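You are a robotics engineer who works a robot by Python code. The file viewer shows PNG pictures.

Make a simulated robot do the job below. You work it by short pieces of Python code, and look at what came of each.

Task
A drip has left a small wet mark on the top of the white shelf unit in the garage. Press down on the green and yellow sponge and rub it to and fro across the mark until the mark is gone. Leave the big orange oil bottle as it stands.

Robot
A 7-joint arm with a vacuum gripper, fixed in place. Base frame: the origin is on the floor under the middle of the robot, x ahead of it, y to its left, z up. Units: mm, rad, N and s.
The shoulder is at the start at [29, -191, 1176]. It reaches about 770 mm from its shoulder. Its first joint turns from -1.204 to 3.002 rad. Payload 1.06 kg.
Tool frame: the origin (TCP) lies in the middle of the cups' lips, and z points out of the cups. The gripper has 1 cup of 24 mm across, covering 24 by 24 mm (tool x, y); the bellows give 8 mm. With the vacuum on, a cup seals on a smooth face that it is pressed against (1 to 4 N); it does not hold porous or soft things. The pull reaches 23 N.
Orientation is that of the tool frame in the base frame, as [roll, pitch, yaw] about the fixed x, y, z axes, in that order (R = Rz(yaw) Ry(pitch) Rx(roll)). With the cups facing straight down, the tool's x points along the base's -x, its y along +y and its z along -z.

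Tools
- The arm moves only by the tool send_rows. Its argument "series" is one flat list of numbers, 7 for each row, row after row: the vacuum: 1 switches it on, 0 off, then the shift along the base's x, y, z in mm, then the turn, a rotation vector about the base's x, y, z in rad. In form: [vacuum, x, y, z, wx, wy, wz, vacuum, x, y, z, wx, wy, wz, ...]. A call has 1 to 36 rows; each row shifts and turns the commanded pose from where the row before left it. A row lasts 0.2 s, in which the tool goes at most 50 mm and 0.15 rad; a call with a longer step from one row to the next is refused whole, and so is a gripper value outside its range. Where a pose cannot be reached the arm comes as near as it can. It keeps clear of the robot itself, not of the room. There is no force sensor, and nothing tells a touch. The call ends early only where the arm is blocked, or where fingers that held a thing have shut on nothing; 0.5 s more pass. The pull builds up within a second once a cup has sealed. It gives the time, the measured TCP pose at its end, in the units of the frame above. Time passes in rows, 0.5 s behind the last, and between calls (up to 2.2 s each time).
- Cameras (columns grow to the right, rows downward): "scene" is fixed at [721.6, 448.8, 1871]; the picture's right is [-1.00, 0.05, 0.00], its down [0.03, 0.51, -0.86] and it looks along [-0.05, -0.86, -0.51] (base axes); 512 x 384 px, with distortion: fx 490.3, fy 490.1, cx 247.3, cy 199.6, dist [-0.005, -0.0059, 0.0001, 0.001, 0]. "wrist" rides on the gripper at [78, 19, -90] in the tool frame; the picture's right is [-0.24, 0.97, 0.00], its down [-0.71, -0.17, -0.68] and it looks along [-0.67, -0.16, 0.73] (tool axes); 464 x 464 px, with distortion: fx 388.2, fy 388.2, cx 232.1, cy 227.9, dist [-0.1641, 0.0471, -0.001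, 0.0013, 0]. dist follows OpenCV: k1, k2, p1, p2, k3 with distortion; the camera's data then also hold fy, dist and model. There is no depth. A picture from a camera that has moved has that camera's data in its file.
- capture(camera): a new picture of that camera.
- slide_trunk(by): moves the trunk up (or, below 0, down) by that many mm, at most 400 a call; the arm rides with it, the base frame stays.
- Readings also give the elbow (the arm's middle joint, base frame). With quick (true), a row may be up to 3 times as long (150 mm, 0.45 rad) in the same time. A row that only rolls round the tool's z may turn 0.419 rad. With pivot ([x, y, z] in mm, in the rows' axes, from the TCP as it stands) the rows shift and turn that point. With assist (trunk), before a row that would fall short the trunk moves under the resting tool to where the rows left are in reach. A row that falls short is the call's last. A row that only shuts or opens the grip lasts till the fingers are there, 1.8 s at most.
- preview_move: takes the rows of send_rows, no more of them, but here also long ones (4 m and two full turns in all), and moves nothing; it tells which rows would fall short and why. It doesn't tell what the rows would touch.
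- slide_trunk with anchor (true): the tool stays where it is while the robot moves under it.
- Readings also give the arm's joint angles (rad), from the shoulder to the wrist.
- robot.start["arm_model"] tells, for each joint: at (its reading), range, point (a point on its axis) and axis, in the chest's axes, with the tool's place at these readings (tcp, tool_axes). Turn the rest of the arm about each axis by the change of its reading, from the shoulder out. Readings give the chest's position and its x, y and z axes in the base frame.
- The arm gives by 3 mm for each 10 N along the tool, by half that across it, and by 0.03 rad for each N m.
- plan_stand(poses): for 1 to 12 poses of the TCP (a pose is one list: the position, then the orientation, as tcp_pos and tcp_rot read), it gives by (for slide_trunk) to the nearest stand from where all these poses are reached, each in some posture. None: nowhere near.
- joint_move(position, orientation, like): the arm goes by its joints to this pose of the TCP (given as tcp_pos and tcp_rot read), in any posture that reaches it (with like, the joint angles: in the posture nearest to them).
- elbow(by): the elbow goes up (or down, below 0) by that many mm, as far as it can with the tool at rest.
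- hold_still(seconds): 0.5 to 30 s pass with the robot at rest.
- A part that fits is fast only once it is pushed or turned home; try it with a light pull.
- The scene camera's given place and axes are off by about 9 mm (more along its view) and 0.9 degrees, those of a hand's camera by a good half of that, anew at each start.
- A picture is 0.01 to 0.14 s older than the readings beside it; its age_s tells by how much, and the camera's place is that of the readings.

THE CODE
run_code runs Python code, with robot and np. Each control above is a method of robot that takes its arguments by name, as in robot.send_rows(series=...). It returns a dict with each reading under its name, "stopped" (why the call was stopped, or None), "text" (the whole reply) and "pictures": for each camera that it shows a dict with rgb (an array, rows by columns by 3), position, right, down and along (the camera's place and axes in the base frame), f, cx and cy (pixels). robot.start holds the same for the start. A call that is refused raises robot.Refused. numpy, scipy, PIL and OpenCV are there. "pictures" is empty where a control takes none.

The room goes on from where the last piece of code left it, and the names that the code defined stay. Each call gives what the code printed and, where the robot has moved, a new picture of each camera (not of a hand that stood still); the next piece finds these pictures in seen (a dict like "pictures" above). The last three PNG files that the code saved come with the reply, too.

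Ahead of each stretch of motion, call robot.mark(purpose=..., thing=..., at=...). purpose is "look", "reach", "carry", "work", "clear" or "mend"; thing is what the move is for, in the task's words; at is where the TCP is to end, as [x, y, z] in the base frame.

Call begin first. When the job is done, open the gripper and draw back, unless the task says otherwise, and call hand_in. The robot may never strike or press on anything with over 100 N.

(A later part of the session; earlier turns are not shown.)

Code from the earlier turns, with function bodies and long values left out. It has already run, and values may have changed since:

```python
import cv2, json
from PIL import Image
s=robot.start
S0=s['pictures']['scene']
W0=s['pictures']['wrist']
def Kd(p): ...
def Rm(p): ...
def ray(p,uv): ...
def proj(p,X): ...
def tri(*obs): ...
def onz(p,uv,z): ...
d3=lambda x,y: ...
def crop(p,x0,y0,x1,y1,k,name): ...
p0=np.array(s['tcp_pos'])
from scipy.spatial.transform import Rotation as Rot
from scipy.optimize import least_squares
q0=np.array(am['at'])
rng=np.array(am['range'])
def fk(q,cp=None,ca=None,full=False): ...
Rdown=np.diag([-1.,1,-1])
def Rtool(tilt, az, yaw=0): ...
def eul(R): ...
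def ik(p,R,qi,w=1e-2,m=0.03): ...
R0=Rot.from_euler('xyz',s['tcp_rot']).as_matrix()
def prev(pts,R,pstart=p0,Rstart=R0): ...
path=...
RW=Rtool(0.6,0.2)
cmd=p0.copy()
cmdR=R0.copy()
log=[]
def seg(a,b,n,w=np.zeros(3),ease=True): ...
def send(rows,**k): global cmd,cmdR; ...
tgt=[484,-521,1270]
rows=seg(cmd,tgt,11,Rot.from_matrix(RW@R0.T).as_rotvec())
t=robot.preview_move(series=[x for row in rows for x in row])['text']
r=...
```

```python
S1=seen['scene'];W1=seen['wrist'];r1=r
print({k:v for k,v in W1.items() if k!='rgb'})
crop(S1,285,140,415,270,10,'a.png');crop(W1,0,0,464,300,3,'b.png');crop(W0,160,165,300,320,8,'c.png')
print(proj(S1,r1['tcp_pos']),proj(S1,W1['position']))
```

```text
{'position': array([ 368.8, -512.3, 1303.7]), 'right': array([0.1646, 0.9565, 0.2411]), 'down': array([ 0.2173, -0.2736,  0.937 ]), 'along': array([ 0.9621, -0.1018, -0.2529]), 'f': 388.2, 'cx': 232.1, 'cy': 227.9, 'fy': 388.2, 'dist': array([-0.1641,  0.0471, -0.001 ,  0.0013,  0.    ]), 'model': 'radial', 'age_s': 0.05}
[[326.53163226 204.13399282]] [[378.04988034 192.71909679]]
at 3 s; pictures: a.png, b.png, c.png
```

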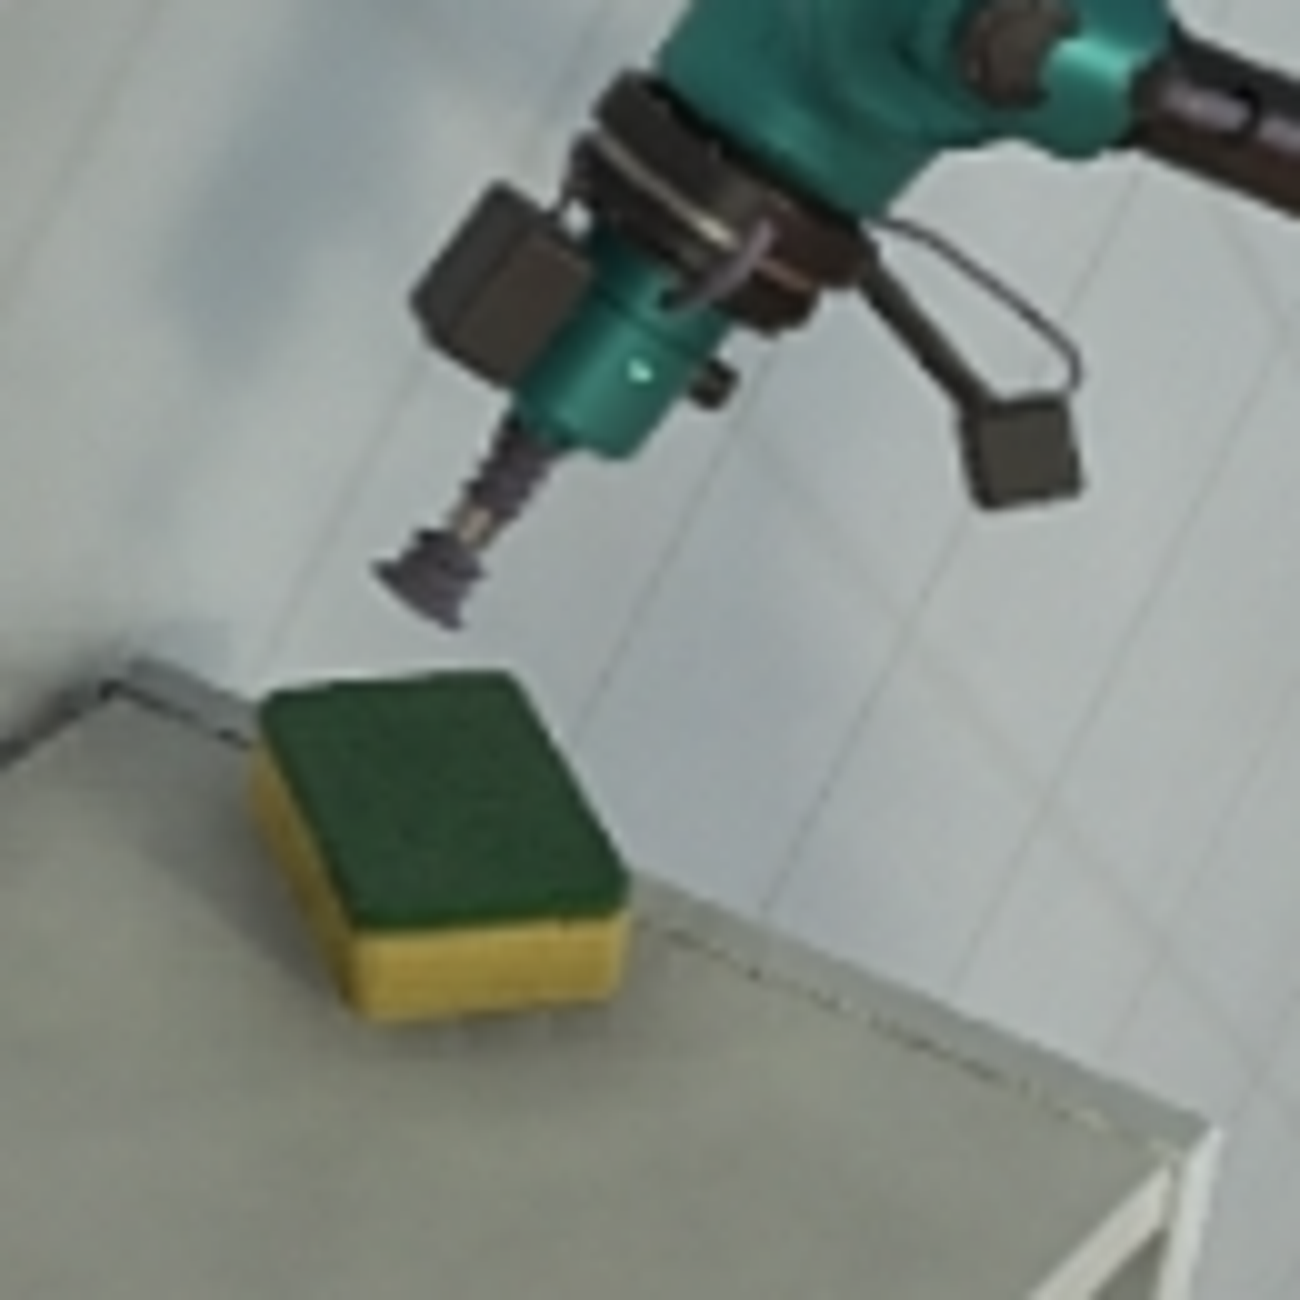

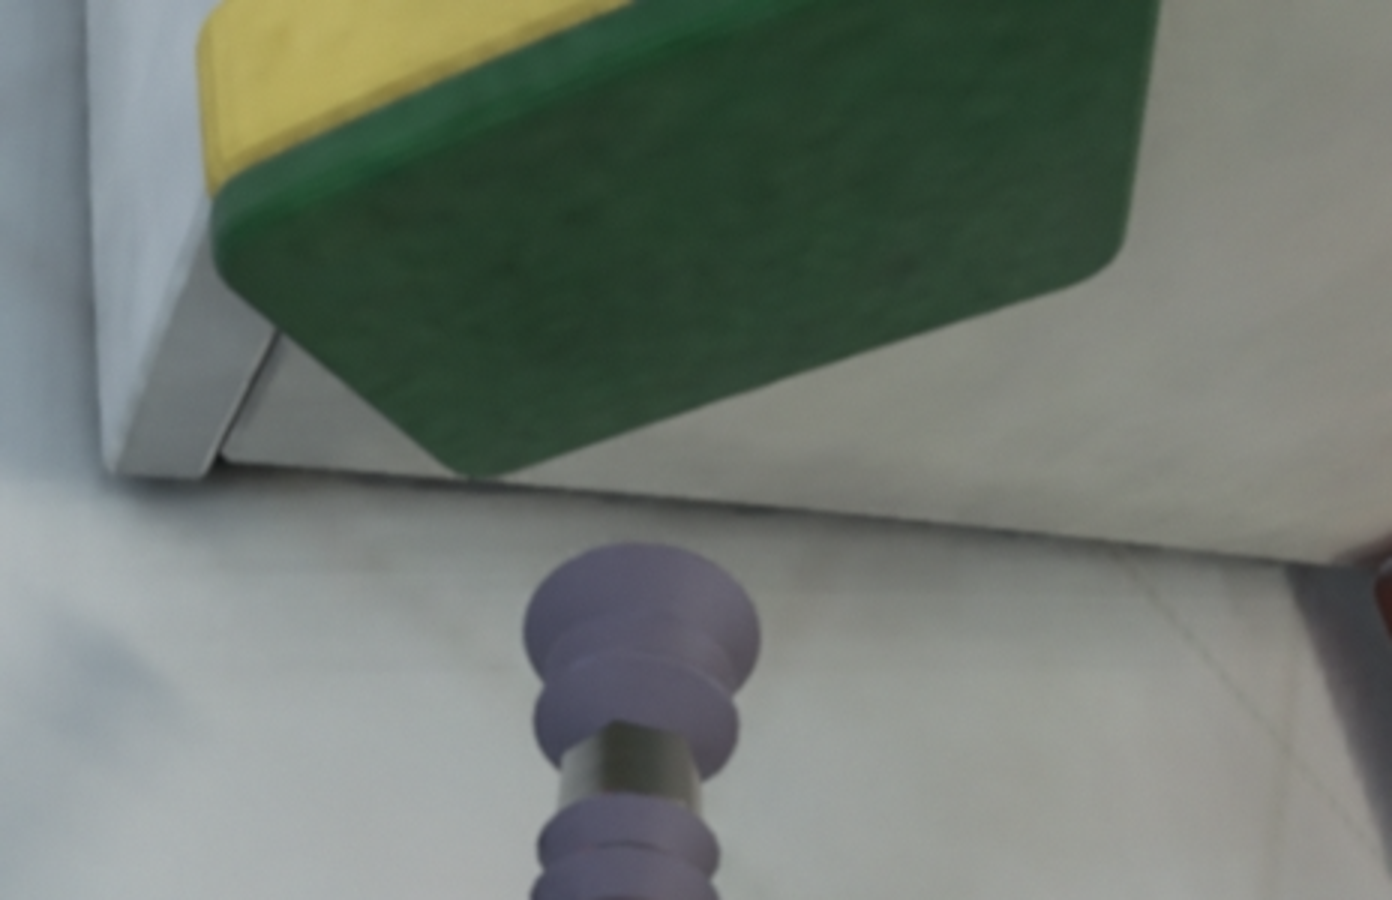

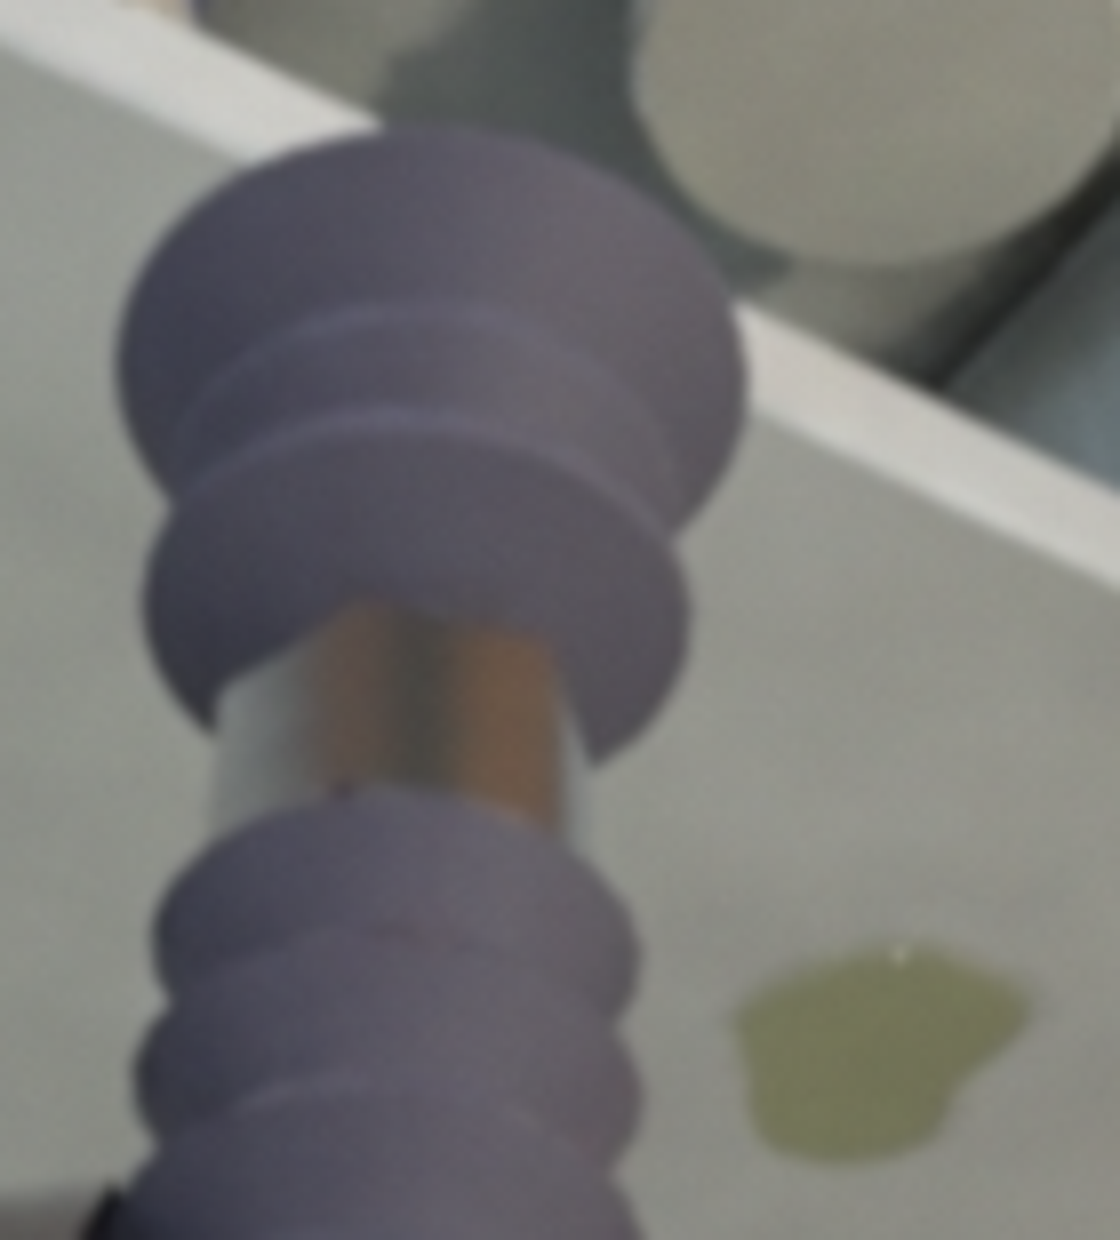

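```python
cp=lambda x0,y0,k:(lambda x,y:(x0+(x+.5)/k-.5,y0+(y+.5)/k-.5))
cs=cp(285,140,10);cw0=cp(0,200,10);cc=cp(160,165,8)
cams={'S':S0,'W0':W0,'W1':W1}
def adj(p,x):
    q=dict(p);R=Rm(p);q['position']=np.array(p['position'])+R@x[:3];R=R@Rot.from_rotvec(x[3:6]).as_matrix()
    q['right'],q['down'],q['along']=R.T;return q
obs={'A':[('W1',d3(475,488),2),('S',cs(252,695),.8)],
'B':[('W1',d3(1122,270),2),('S',cs(352,908),1),('W0',cw0(600,797),1.5)],
'C':[('W1',d3(205,262),3),('S',cs(510,668),.8)],
'D':[('W0',cw0(215,400),2),('S',cs(632,882),1)],
'spot':[('W1',d3(903,265),1),('W0',cw0(298,745),.7)],
'bs':[('W1',d3(220,460),1),('S',cs(108,685),.7)],
'bo':[('W1',d3(112,475),1.5),('S',cs(140,660),1)],
'fo':[('W0',d3(42,290),1),('S',cs(1216,1127),.7)],
'fs':[('W0',d3(103,320),1),('S',cs(1175,1160),.7)],
'mark':[('W0',d3(807,888),.7),('S',d3(844,925),.5)],
'roll':[('W0',d3(440,302),.7),('S',d3(1051,998),.5)]}
names=list(obs)
X0=np.array([tri(*[(cams[c],uv) for c,uv,_ in obs[n]])[0] for n in names])
rim=[cc(*u) for u in [(116,360),(430,126),(749,385),(165,500),(680,530),(250,165),(680,225)]]
def res(x):
    C={'S':adj(S0,x[:6]),'W0':adj(W0,x[6:12]),'W1':adj(W1,x[6:12])};X=x[14:].reshape(-1,3);o=[]
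    o+=list(x[:6]/[6,6,9,.01,.01,.01]);o+=list(x[6:12]/[3.5,3.5,4,.006,.006,.006])
    for n,P in zip(names,X):
        for c,uv,sg in obs[n]: o+=list((proj(C[c],P)[0]-uv)/sg)
        if n in('A','B','C','D'): o.append((P[2]-(x[12]-.7))/.7)
        if n=='spot': o.append((P[2]-x[12])/.3)
        if n in('bs','bo','fo','fs','mark'): o.append((P[2]-x[13])/.7)
    o+=list((proj(C['S'],s['tcp_pos'])[0]-(461.2,227.3))/.7);o+=list((proj(C['S'],r1['tcp_pos'])[0]-(326.2,199.4))/.5)
    Rt=Rot.from_euler('xyz',r1['tcp_rot']).as_matrix();T=np.array(r1['tcp_pos'])
    for uv in rim:
        a,v=ray(C['W1'],uv);a=Rt.T@(a-T);v=Rt.T@v;P=a-v*a[2]/v[2];o.append((np.linalg.norm(P)-12)/.5)
    return np.array(o)
sol=least_squares(res,np.r_[np.zeros(12),1229,1200,X0.ravel()],x_scale='jac');x=sol.x
cov=np.linalg.inv(sol.jac.T@sol.jac);sd=np.sqrt(np.diag(cov))
np.set_printoptions(suppress=True,linewidth=150)
print(sol.cost,x[:14].round(4),sd[12:14]);print(sol.fun.round(1))
for n,P,e in zip(names,x[14:].reshape(-1,3),sd[14:].reshape(-1,3)):print(n,P.round(1),e.round(1))
print('centre',x[14:26].reshape(-1,3).mean(0))
xs,xw=x[:6],x[6:12]
```

```text
15.581584249673687 [  -2.1507   -2.0091   24.3367   -0.0106    0.0051    0.0052    7.5684    1.178     1.2416   -0.0017   -0.0004   -0.0106 1232.7118 1200.2945] [0.8017444  1.12102934]
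[-0.4 -0.3  2.7 -1.1  0.5  0.5  2.2  0.3  0.3 -0.3 -0.1 -1.8  0.1 -0.2 -0.1 -0.4 -0.  -0.4 -0.2  0.9  0.3  0.5  0.6  0.1 -0.2 -0.3 -0.6  0.4  0.4
 -0.1  0.1  0.1  0.1 -0.   0.2 -0.1 -0.4  0.6 -0.2 -0.   0.7  0.9  1.  -0.5  0.  -0.2 -0.2 -0.5  0.  -0.1  0.  -0.   0.4  0.1 -0.3  0.3  0.2  0.8
  0.1 -0.1 -0.3 -0.2  0.1  0.3  0.4 -0.7 -0.6 -0.7 -0.8 -1.2  0.8  0.2  0.3  0.5  0.2  1.   0.7  0.4  0.2]
A [ 516.8 -544.9 1232. ] [1.8 1.  0.9]
B [ 507.8 -453.8 1232.1] [1.5 1.  0.9]
C [ 454.7 -550.  1232.3] [1.5 1.1 1. ]
D [ 445.  -460.9 1232. ] [1.8 2.2 1. ]
spot [ 492.  -483.2 1232.6] [1.4 0.6 0.8]
bs [ 540.4 -596.5 1200. ] [1.7 1.1 1.1]
bo [ 532.  -613.  1200.3] [2.  1.6 1.2]
fo [ 326.  -404.4 1200.3] [1.1 1.6 1.3]
fs [ 338.6 -392.7 1200.3] [1.1 1.6 1.3]
mark [ 619.4 -251.3 1200.5] [1.7 1.4 1.2]
roll [ 437.  -370.8  998.7] [1.7 2.2 2.9]
centre [ 481.07632876 -502.4096281  1232.09693887]
at 3 s; pictures: none, as the robot has not moved
```

```python
Sa=adj(S0,xs);Wa=adj(W0,xw)
def markpts(p,box):
    x0,y0,x1,y1=box;im=p['rgb'].astype(int)[y0:y1,x0:x1];m=(im[...,1]-im[...,2])>20
    return np.array([onz(p,(u+x0,v+y0),1200.4) for v,u in zip(*np.nonzero(m))])
for p,b in((Sa,(260,295,302,323)),(Wa,(247,277,295,315))):
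    P=markpts(p,b);print(len(P),P.min(0).round(),P.max(0).round(),P.mean(0).round())
path=[[493,-499,1228],[631,-300,1228],[633,-250,1228],[633,-230,1228],[633,-218,1228],[633,-205,1228],[633,-295,1228],[633,-205,1228],[600,-370,1228],[580,-370,1290]]
for t in (0.6,0.63,0.66,0.7):
    for az in (0.2,0.3):
        print(t,az,prev(path,Rtool(t,az),cmd,cmdR)[:140])
```

```text
317 [ 597. -272. 1200.] [ 644. -228. 1200.] [ 620. -251. 1200.]
634 [ 599. -271. 1200.] [ 647. -230. 1200.] [ 621. -252. 1200.]
0.6 0.2 would fall short: row 6, 8 (row 6: joint 2 at its end (1 is at the shoulder); short by 10.0 mm and 0.0 rad; another posture of the arm reach
0.6 0.3 every row is in reach
0.63 0.2 every row is in reach
0.63 0.3 every row is in reach
0.66 0.2 every row is in reach
0.66 0.3 every row is in reach
0.7 0.2 every row is in reach
0.7 0.3 every row is in reach
at 3 s; pictures: scene, wrist
```

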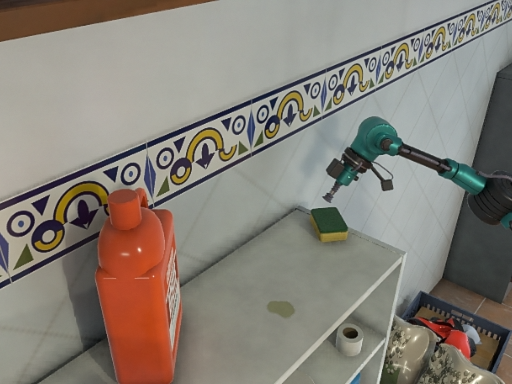

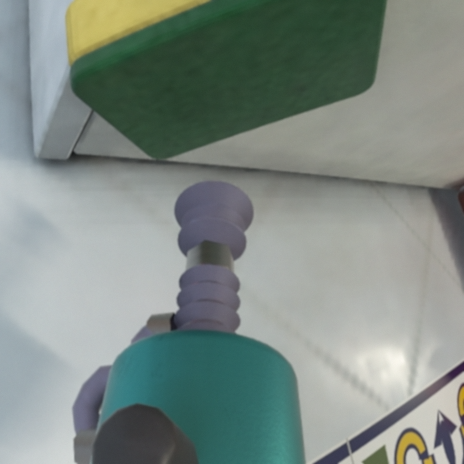

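```python
RW=Rtool(0.62,0.25)
a=np.array([488.5,-500,1241]);b=np.array([493.5,-498.7,1229])
rows=seg(cmd,a,3,Rot.from_matrix(RW@cmdR.T).as_rotvec())+seg(a,b,3,ease=False)
robot.mark(purpose='reach',thing='green and yellow sponge',at=b.tolist())
r=send(rows)
```

```text
clock: 4.2
tcp_pos: [494.5, -498.2, 1229.9]
tcp_rot: [2.97, 0.6, 3.088]
joint angles: [-0.271, 2.018, 0.805, 1.302, 2.004, -1.262, 0.065]
elbow: [120.9, -455.0, 1296.4]
joints allow a turn about the tool's z of: [3.316, -2.967]
trunk travel left (down, up): [-460.0, 32.0]
chest position: [8.2, 0.8, 1181.3]
chest axes: [[0.9657, -0.0001, -0.2598], [0.0, 1.0, -0.0002], [0.2598, 0.0002, 0.9657]]
cmd [ 493.5 -498.7 1229. ] diff [1.  0.5 0.9] rot [-0.003 -0.002 -0.001]
at 4 s; pictures: scene, wrist
```

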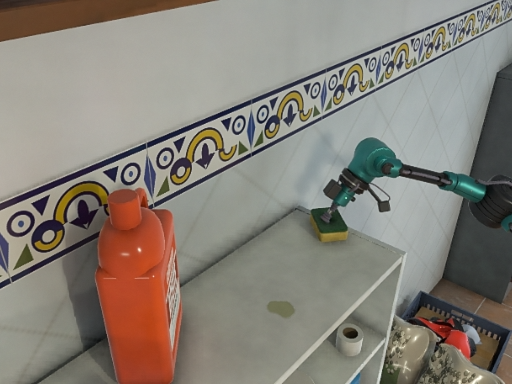

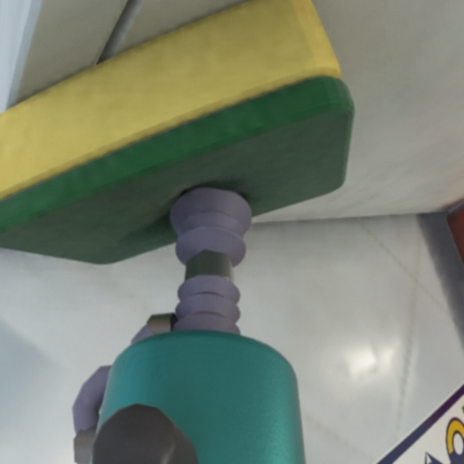

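```python
S2=seen['scene'];W2=seen['wrist'];r2=r
crop(S2,285,160,415,270,10,'a.png')
im=np.hstack([W1['rgb'][160:350,150:280],W2['rgb'][160:350,150:280]]);Image.fromarray(im).resize((260*5,190*5),Image.BICUBIC).save('c.png')
SP=x[14:26].reshape(-1,3).copy()
def overlay(p,r,off=np.zeros(3),name='b.png'):
    q=adj(p,xw);im=cv2.resize(p['rgb'],None,fx=3,fy=3,interpolation=cv2.INTER_CUBIC)
    for P in list(SP+off)+list(SP+off-[0,0,31.7]):
        u=proj(q,P)[0]*3+1;cv2.circle(im,tuple(int(v) for v in u),5,(255,0,0),-1)
    Rt=Rot.from_euler('xyz',r['tcp_rot']).as_matrix();T=np.array(r['tcp_pos'])
    for dz,col in((0,(255,0,0)),(-4,(0,255,0)),(-8,(0,0,255))):
        for t in np.linspace(0,6.28,60):
            u=proj(q,T+Rt@[12*np.cos(t),12*np.sin(t),dz])[0]*3+1;cv2.circle(im,tuple(int(v) for v in u),1,col,-1)
    Image.fromarray(im).save(name)
overlay(W2,r2)
```

```text
at 4 s; pictures: a.png, c.png, b.png
```

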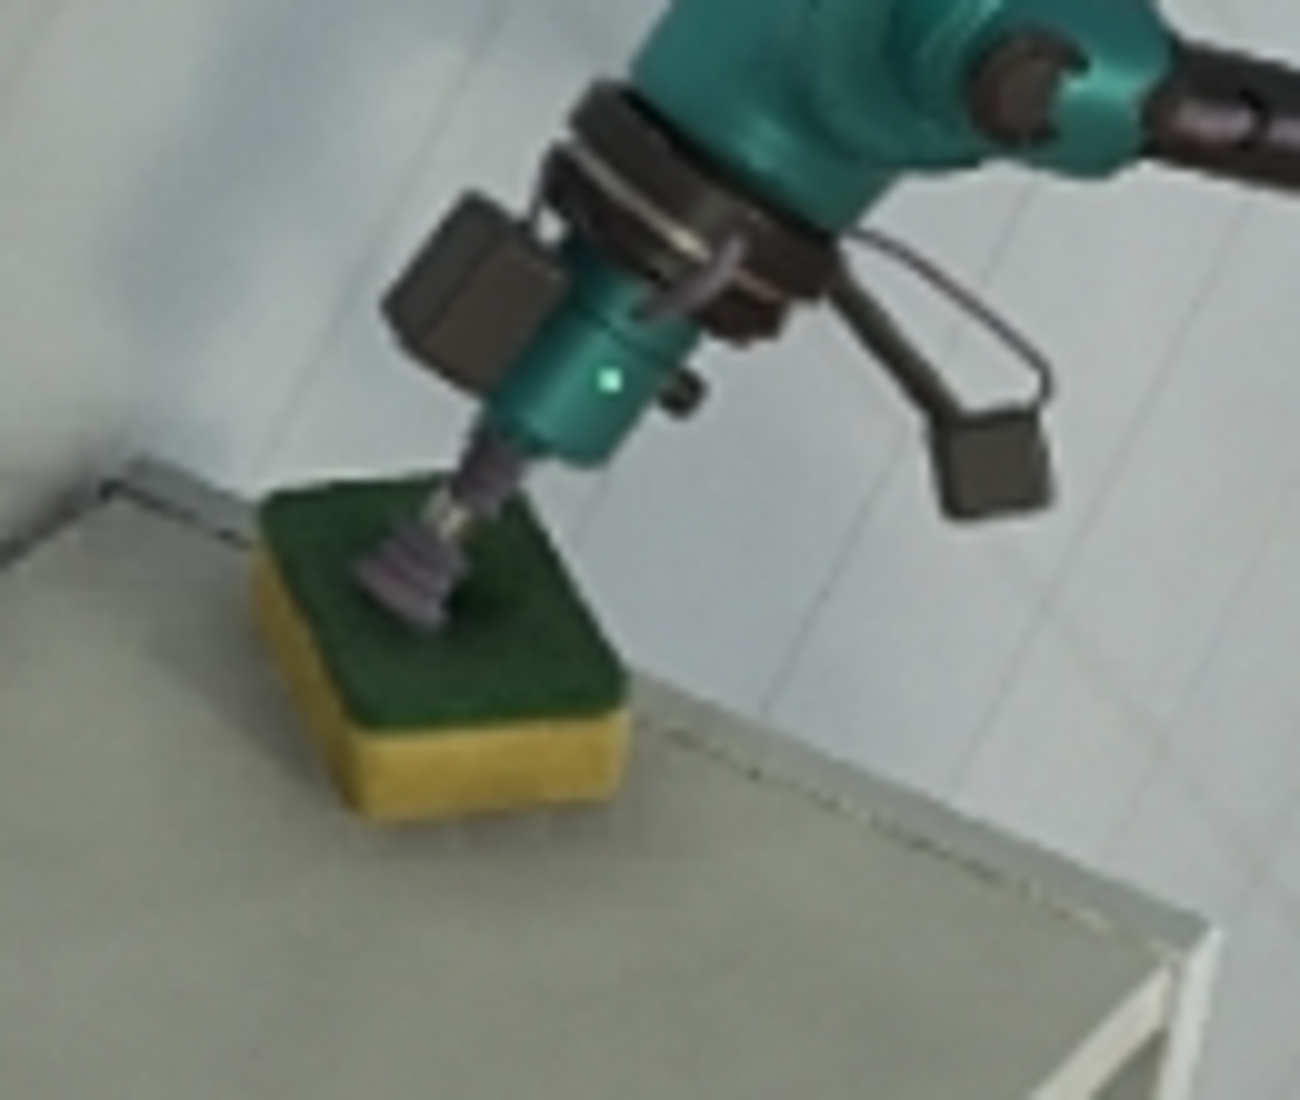

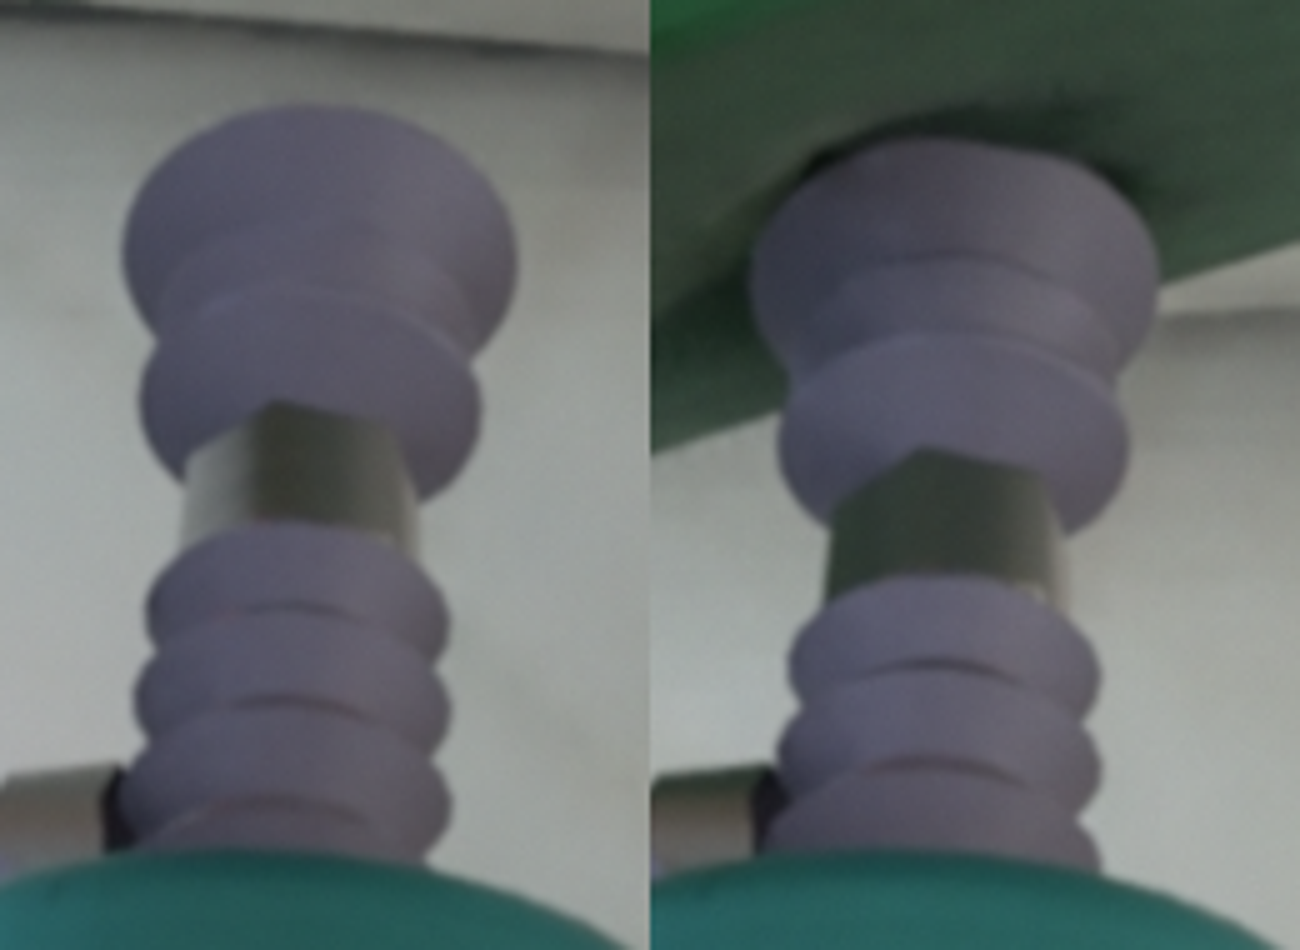

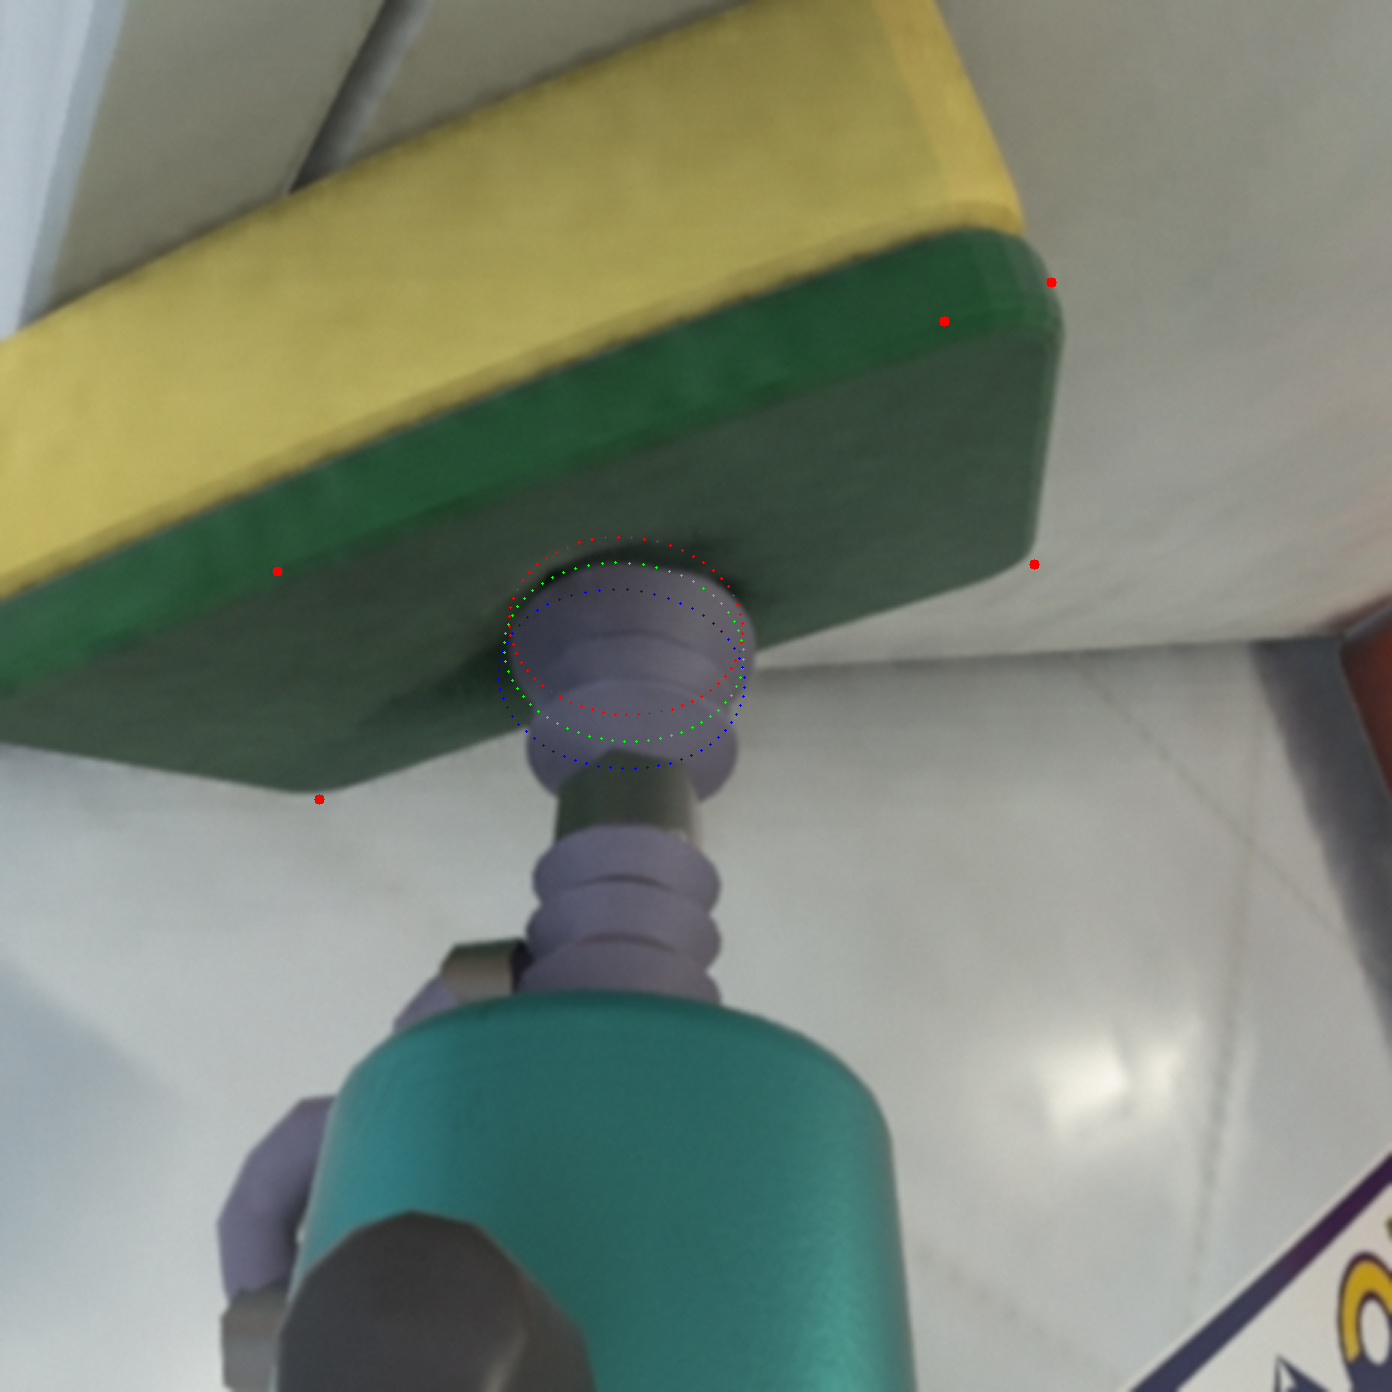

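```python
a=np.array([495.5,-498,1224]);b=np.array([520,-462,1224])
robot.mark(purpose='work',thing='green and yellow sponge',at=[633,-295,1224])
r=send(seg(cmd,a,2,ease=False)+seg(a,b,3))
```

```text
clock: 5.6
tcp_pos: [518.1, -462.3, 1224.9]
tcp_rot: [2.972, 0.6, 3.087]
joint angles: [-0.321, 2.084, 0.805, 1.344, 2.012, -1.183, 0.15]
elbow: [136.5, -443.9, 1301.2]
joints allow a turn about the tool's z of: [3.142, -3.142]
trunk travel left (down, up): [-460.0, 32.0]
chest position: [7.9, 0.6, 1181.3]
chest axes: [[0.9657, 0.0, -0.2596], [0.0, 1.0, 0.0], [0.2596, 0.0, 0.9657]]
cmd [ 520. -462. 1224.] diff [-1.9 -0.3  0.9] rot [-0.004 -0.002 -0.004]
at 6 s; pictures: scene, wrist
```

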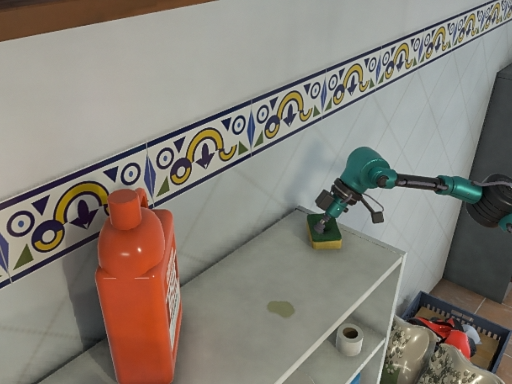

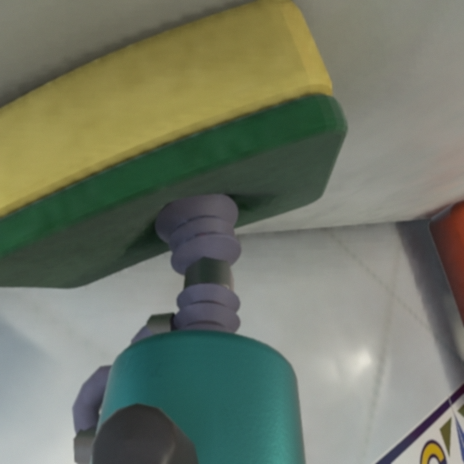

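```python
S3=seen['scene'];W3=seen['wrist'];r3=r
crop(S3,285,170,415,280,10,'a.png')
overlay(W3,r3,np.array(r3['tcp_pos'])*[1,1,0]-np.array(r2['tcp_pos'])*[1,1,0])
```

```text
at 6 s; pictures: a.png, b.png
```

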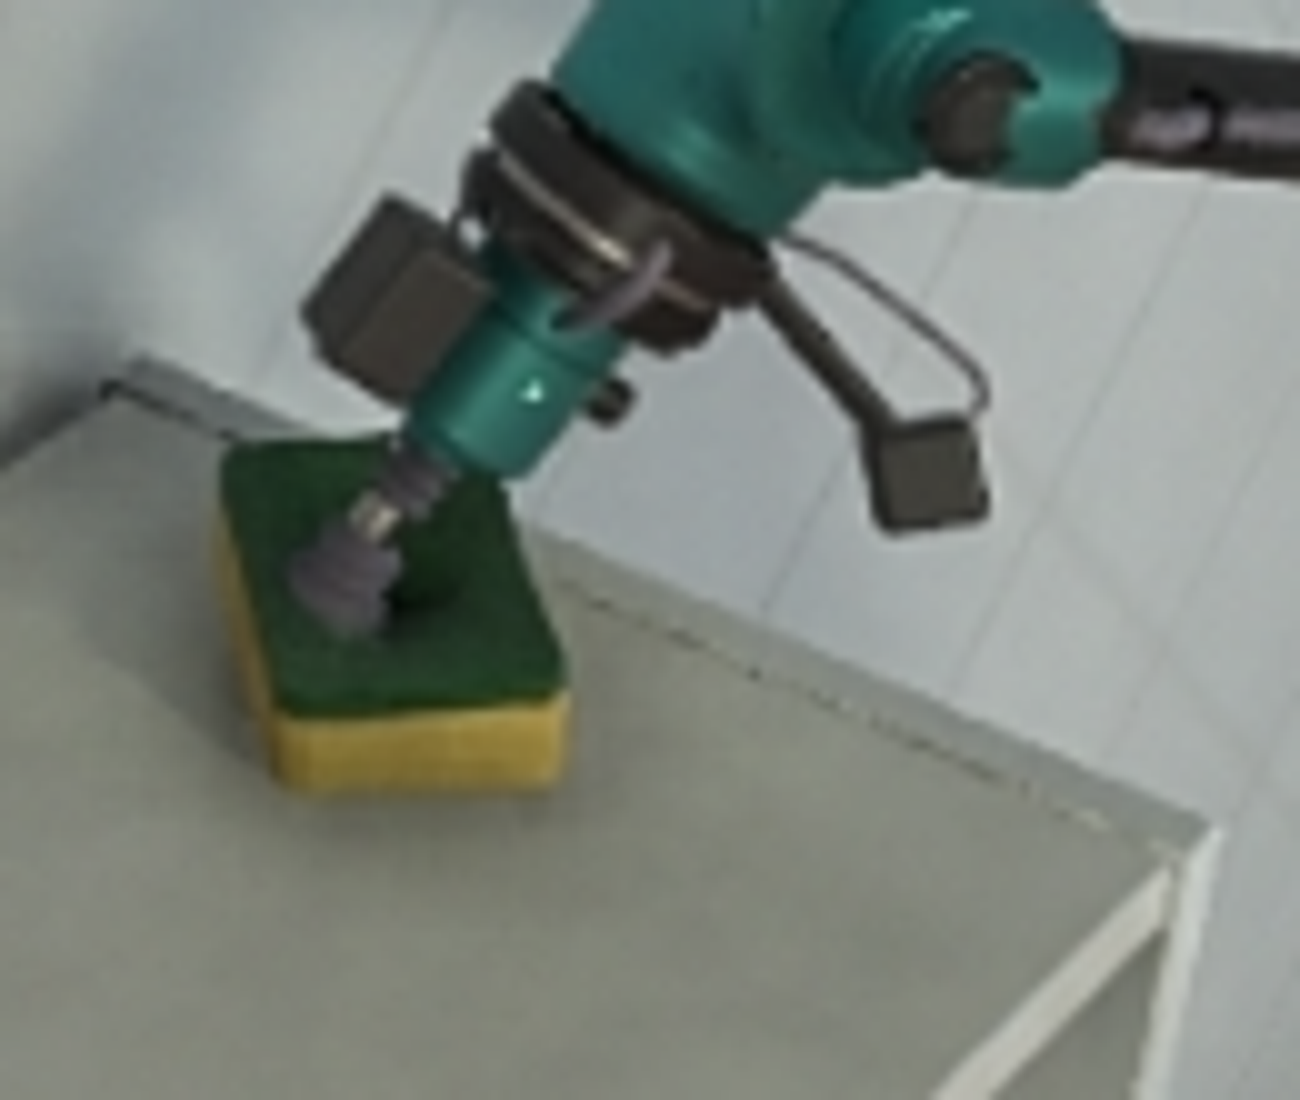

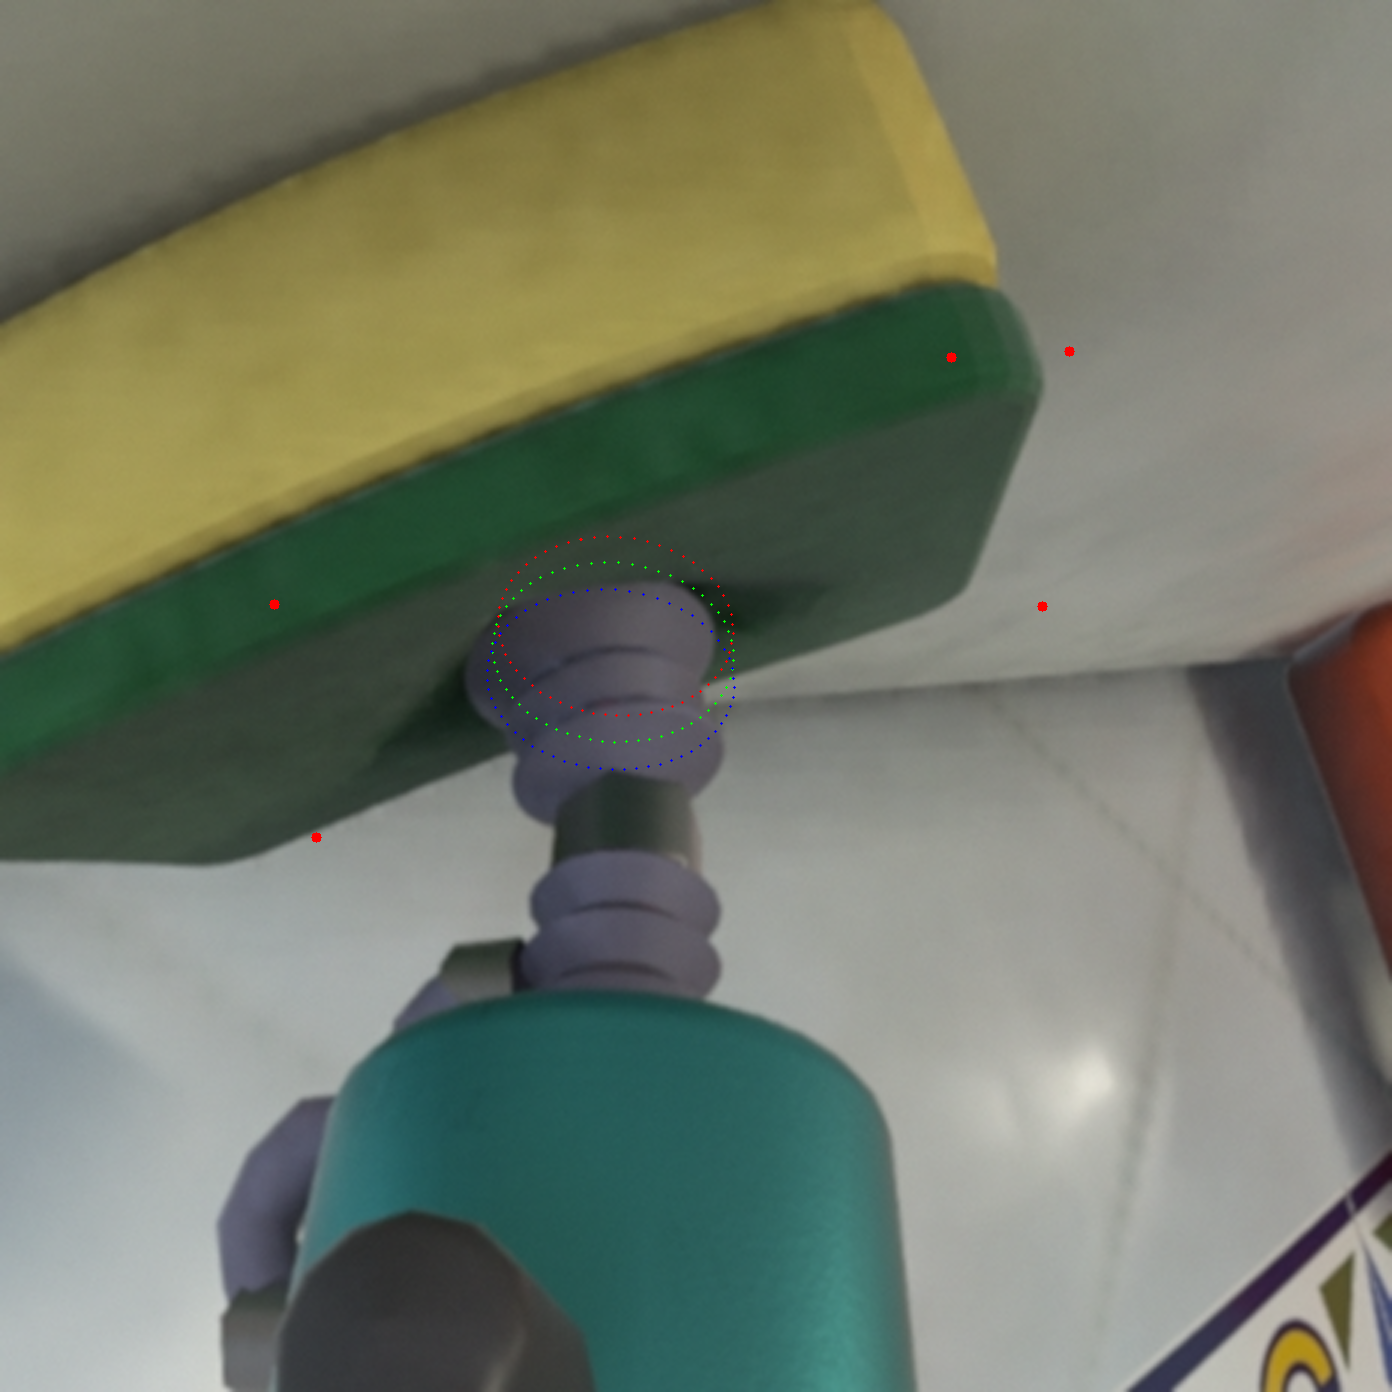

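```python
def sponge(p,show=None):
    im=p['rgb'].astype(int);big=cv2.resize(p['rgb'],None,fx=4,fy=4,interpolation=cv2.INTER_CUBIC).astype(int)
    return big
c=cp(285,170,10)
P=np.array([onz(Sa,c(*u),1232) for u in [(220,442),(278,700),(490,435),(570,680)]]);print(P.round(1),P.mean(0),P.mean(0)-r3['tcp_pos'])
print(SP.mean(0)-r2['tcp_pos'])
print(tri((Sa,c(220,442)),(adj(W3,xw),d3(220,870))),tri((Sa,c(278,700)),(adj(W3,xw),d3(965,600))),tri((Sa,c(570,680)),(adj(W3,xw),d3(1052,370))))
```

```text
[[ 527.7 -523.9 1232. ]
 [ 531.8 -422.  1232. ]
 [ 464.1 -522.9 1232. ]
 [ 467.2 -425.3 1232. ]] [ 497.73180175 -473.50832825 1232.        ] [-20.36819825 -11.20832825   7.1       ]
[-13.42367124  -4.2096281    2.19693887]
(array([ 529.1, -517.1, 1235.5]), [0.8, 0.8]) (array([ 530.9, -425.9, 1229. ]), [0.1, 0.1]) (array([ 467.6, -426. , 1232.5]), [0.9, 0.9])
at 6 s; pictures: none, as the robot has not moved
```

```python
rows=seg(cmd,[578,-380,1224],6)
rows[0][3]-=2
r=send(rows)
```

```text
clock: 7.2
tcp_pos: [577.2, -379.6, 1224.6]
tcp_rot: [2.972, 0.6, 3.086]
joint angles: [-0.463, 2.302, 0.846, 1.299, 2.054, -1.063, 0.295]
elbow: [186.0, -399.5, 1327.6]
joints allow a turn about the tool's z of: [2.967, -3.316]
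trunk travel left (down, up): [-460.0, 32.0]
chest position: [8.8, -0.0, 1180.3]
chest axes: [[0.9657, 0.0, -0.2596], [0.0, 1.0, 0.0], [0.2596, 0.0, 0.9657]]
cmd [ 578. -380. 1222.] diff [-0.8  0.4  2.6] rot [-0.004 -0.002 -0.005]
at 7 s; pictures: scene, wrist
```

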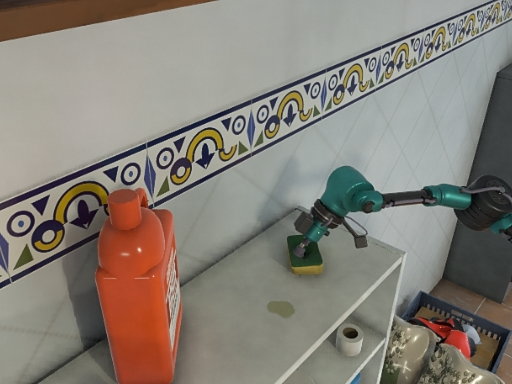

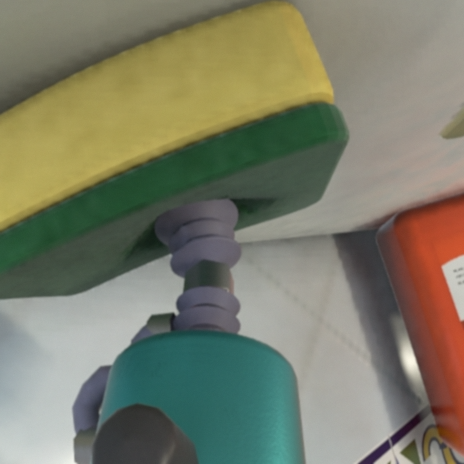

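```python
S4=seen['scene'];W4=seen['wrist'];r4=r
crop(S4,255,210,385,330,10,'a.png')
overlay(W4,r4,np.array(r4['tcp_pos'])*[1,1,0]-np.array(r2['tcp_pos'])*[1,1,0])
Z=1222
def poly(pts):
    rows=[];a=cmd.copy()
    for b in pts:
        b=np.array(b,float);rows.append([0,*map(float,b-a),0,0,0]);a=b
    return rows
def stroke(a,b,n=5):
    a=np.array(a,float);b=np.array(b,float)
    return [a+(b-a)*(1-np.cos(np.pi*i/n))/2 for i in range(1,n+1)]
lead=[[585,-370,Z],[596,-355,Z],[609,-337,Z],[622,-318,Z],[632,-298,Z],[638,-276,Z],[639,-253,Z],[639,-231,Z],[639,-214,Z],[639,-207,Z]]
pts=list(lead)
for i in range(2):
    pts+=stroke(pts[-1],[639,-295,Z]);pts+=stroke(pts[-1],[639,-207,Z])
pts+=stroke(pts[-1],[639,-295,Z])
rows=poly(pts);print(len(rows))
print(robot.preview_move(series=[x for row in rows for x in row])['text'])
```

```text
35
would fall short: row 10 (row 10: joint 2 at its end (1 is at the shoulder); short by 5.0 mm and 0.0 rad; another posture of the arm reaches the last pose; with assist the robot looks for a place from which the rows are in reach)
at 7 s; pictures: scene, wrist, a.png, b.png
```

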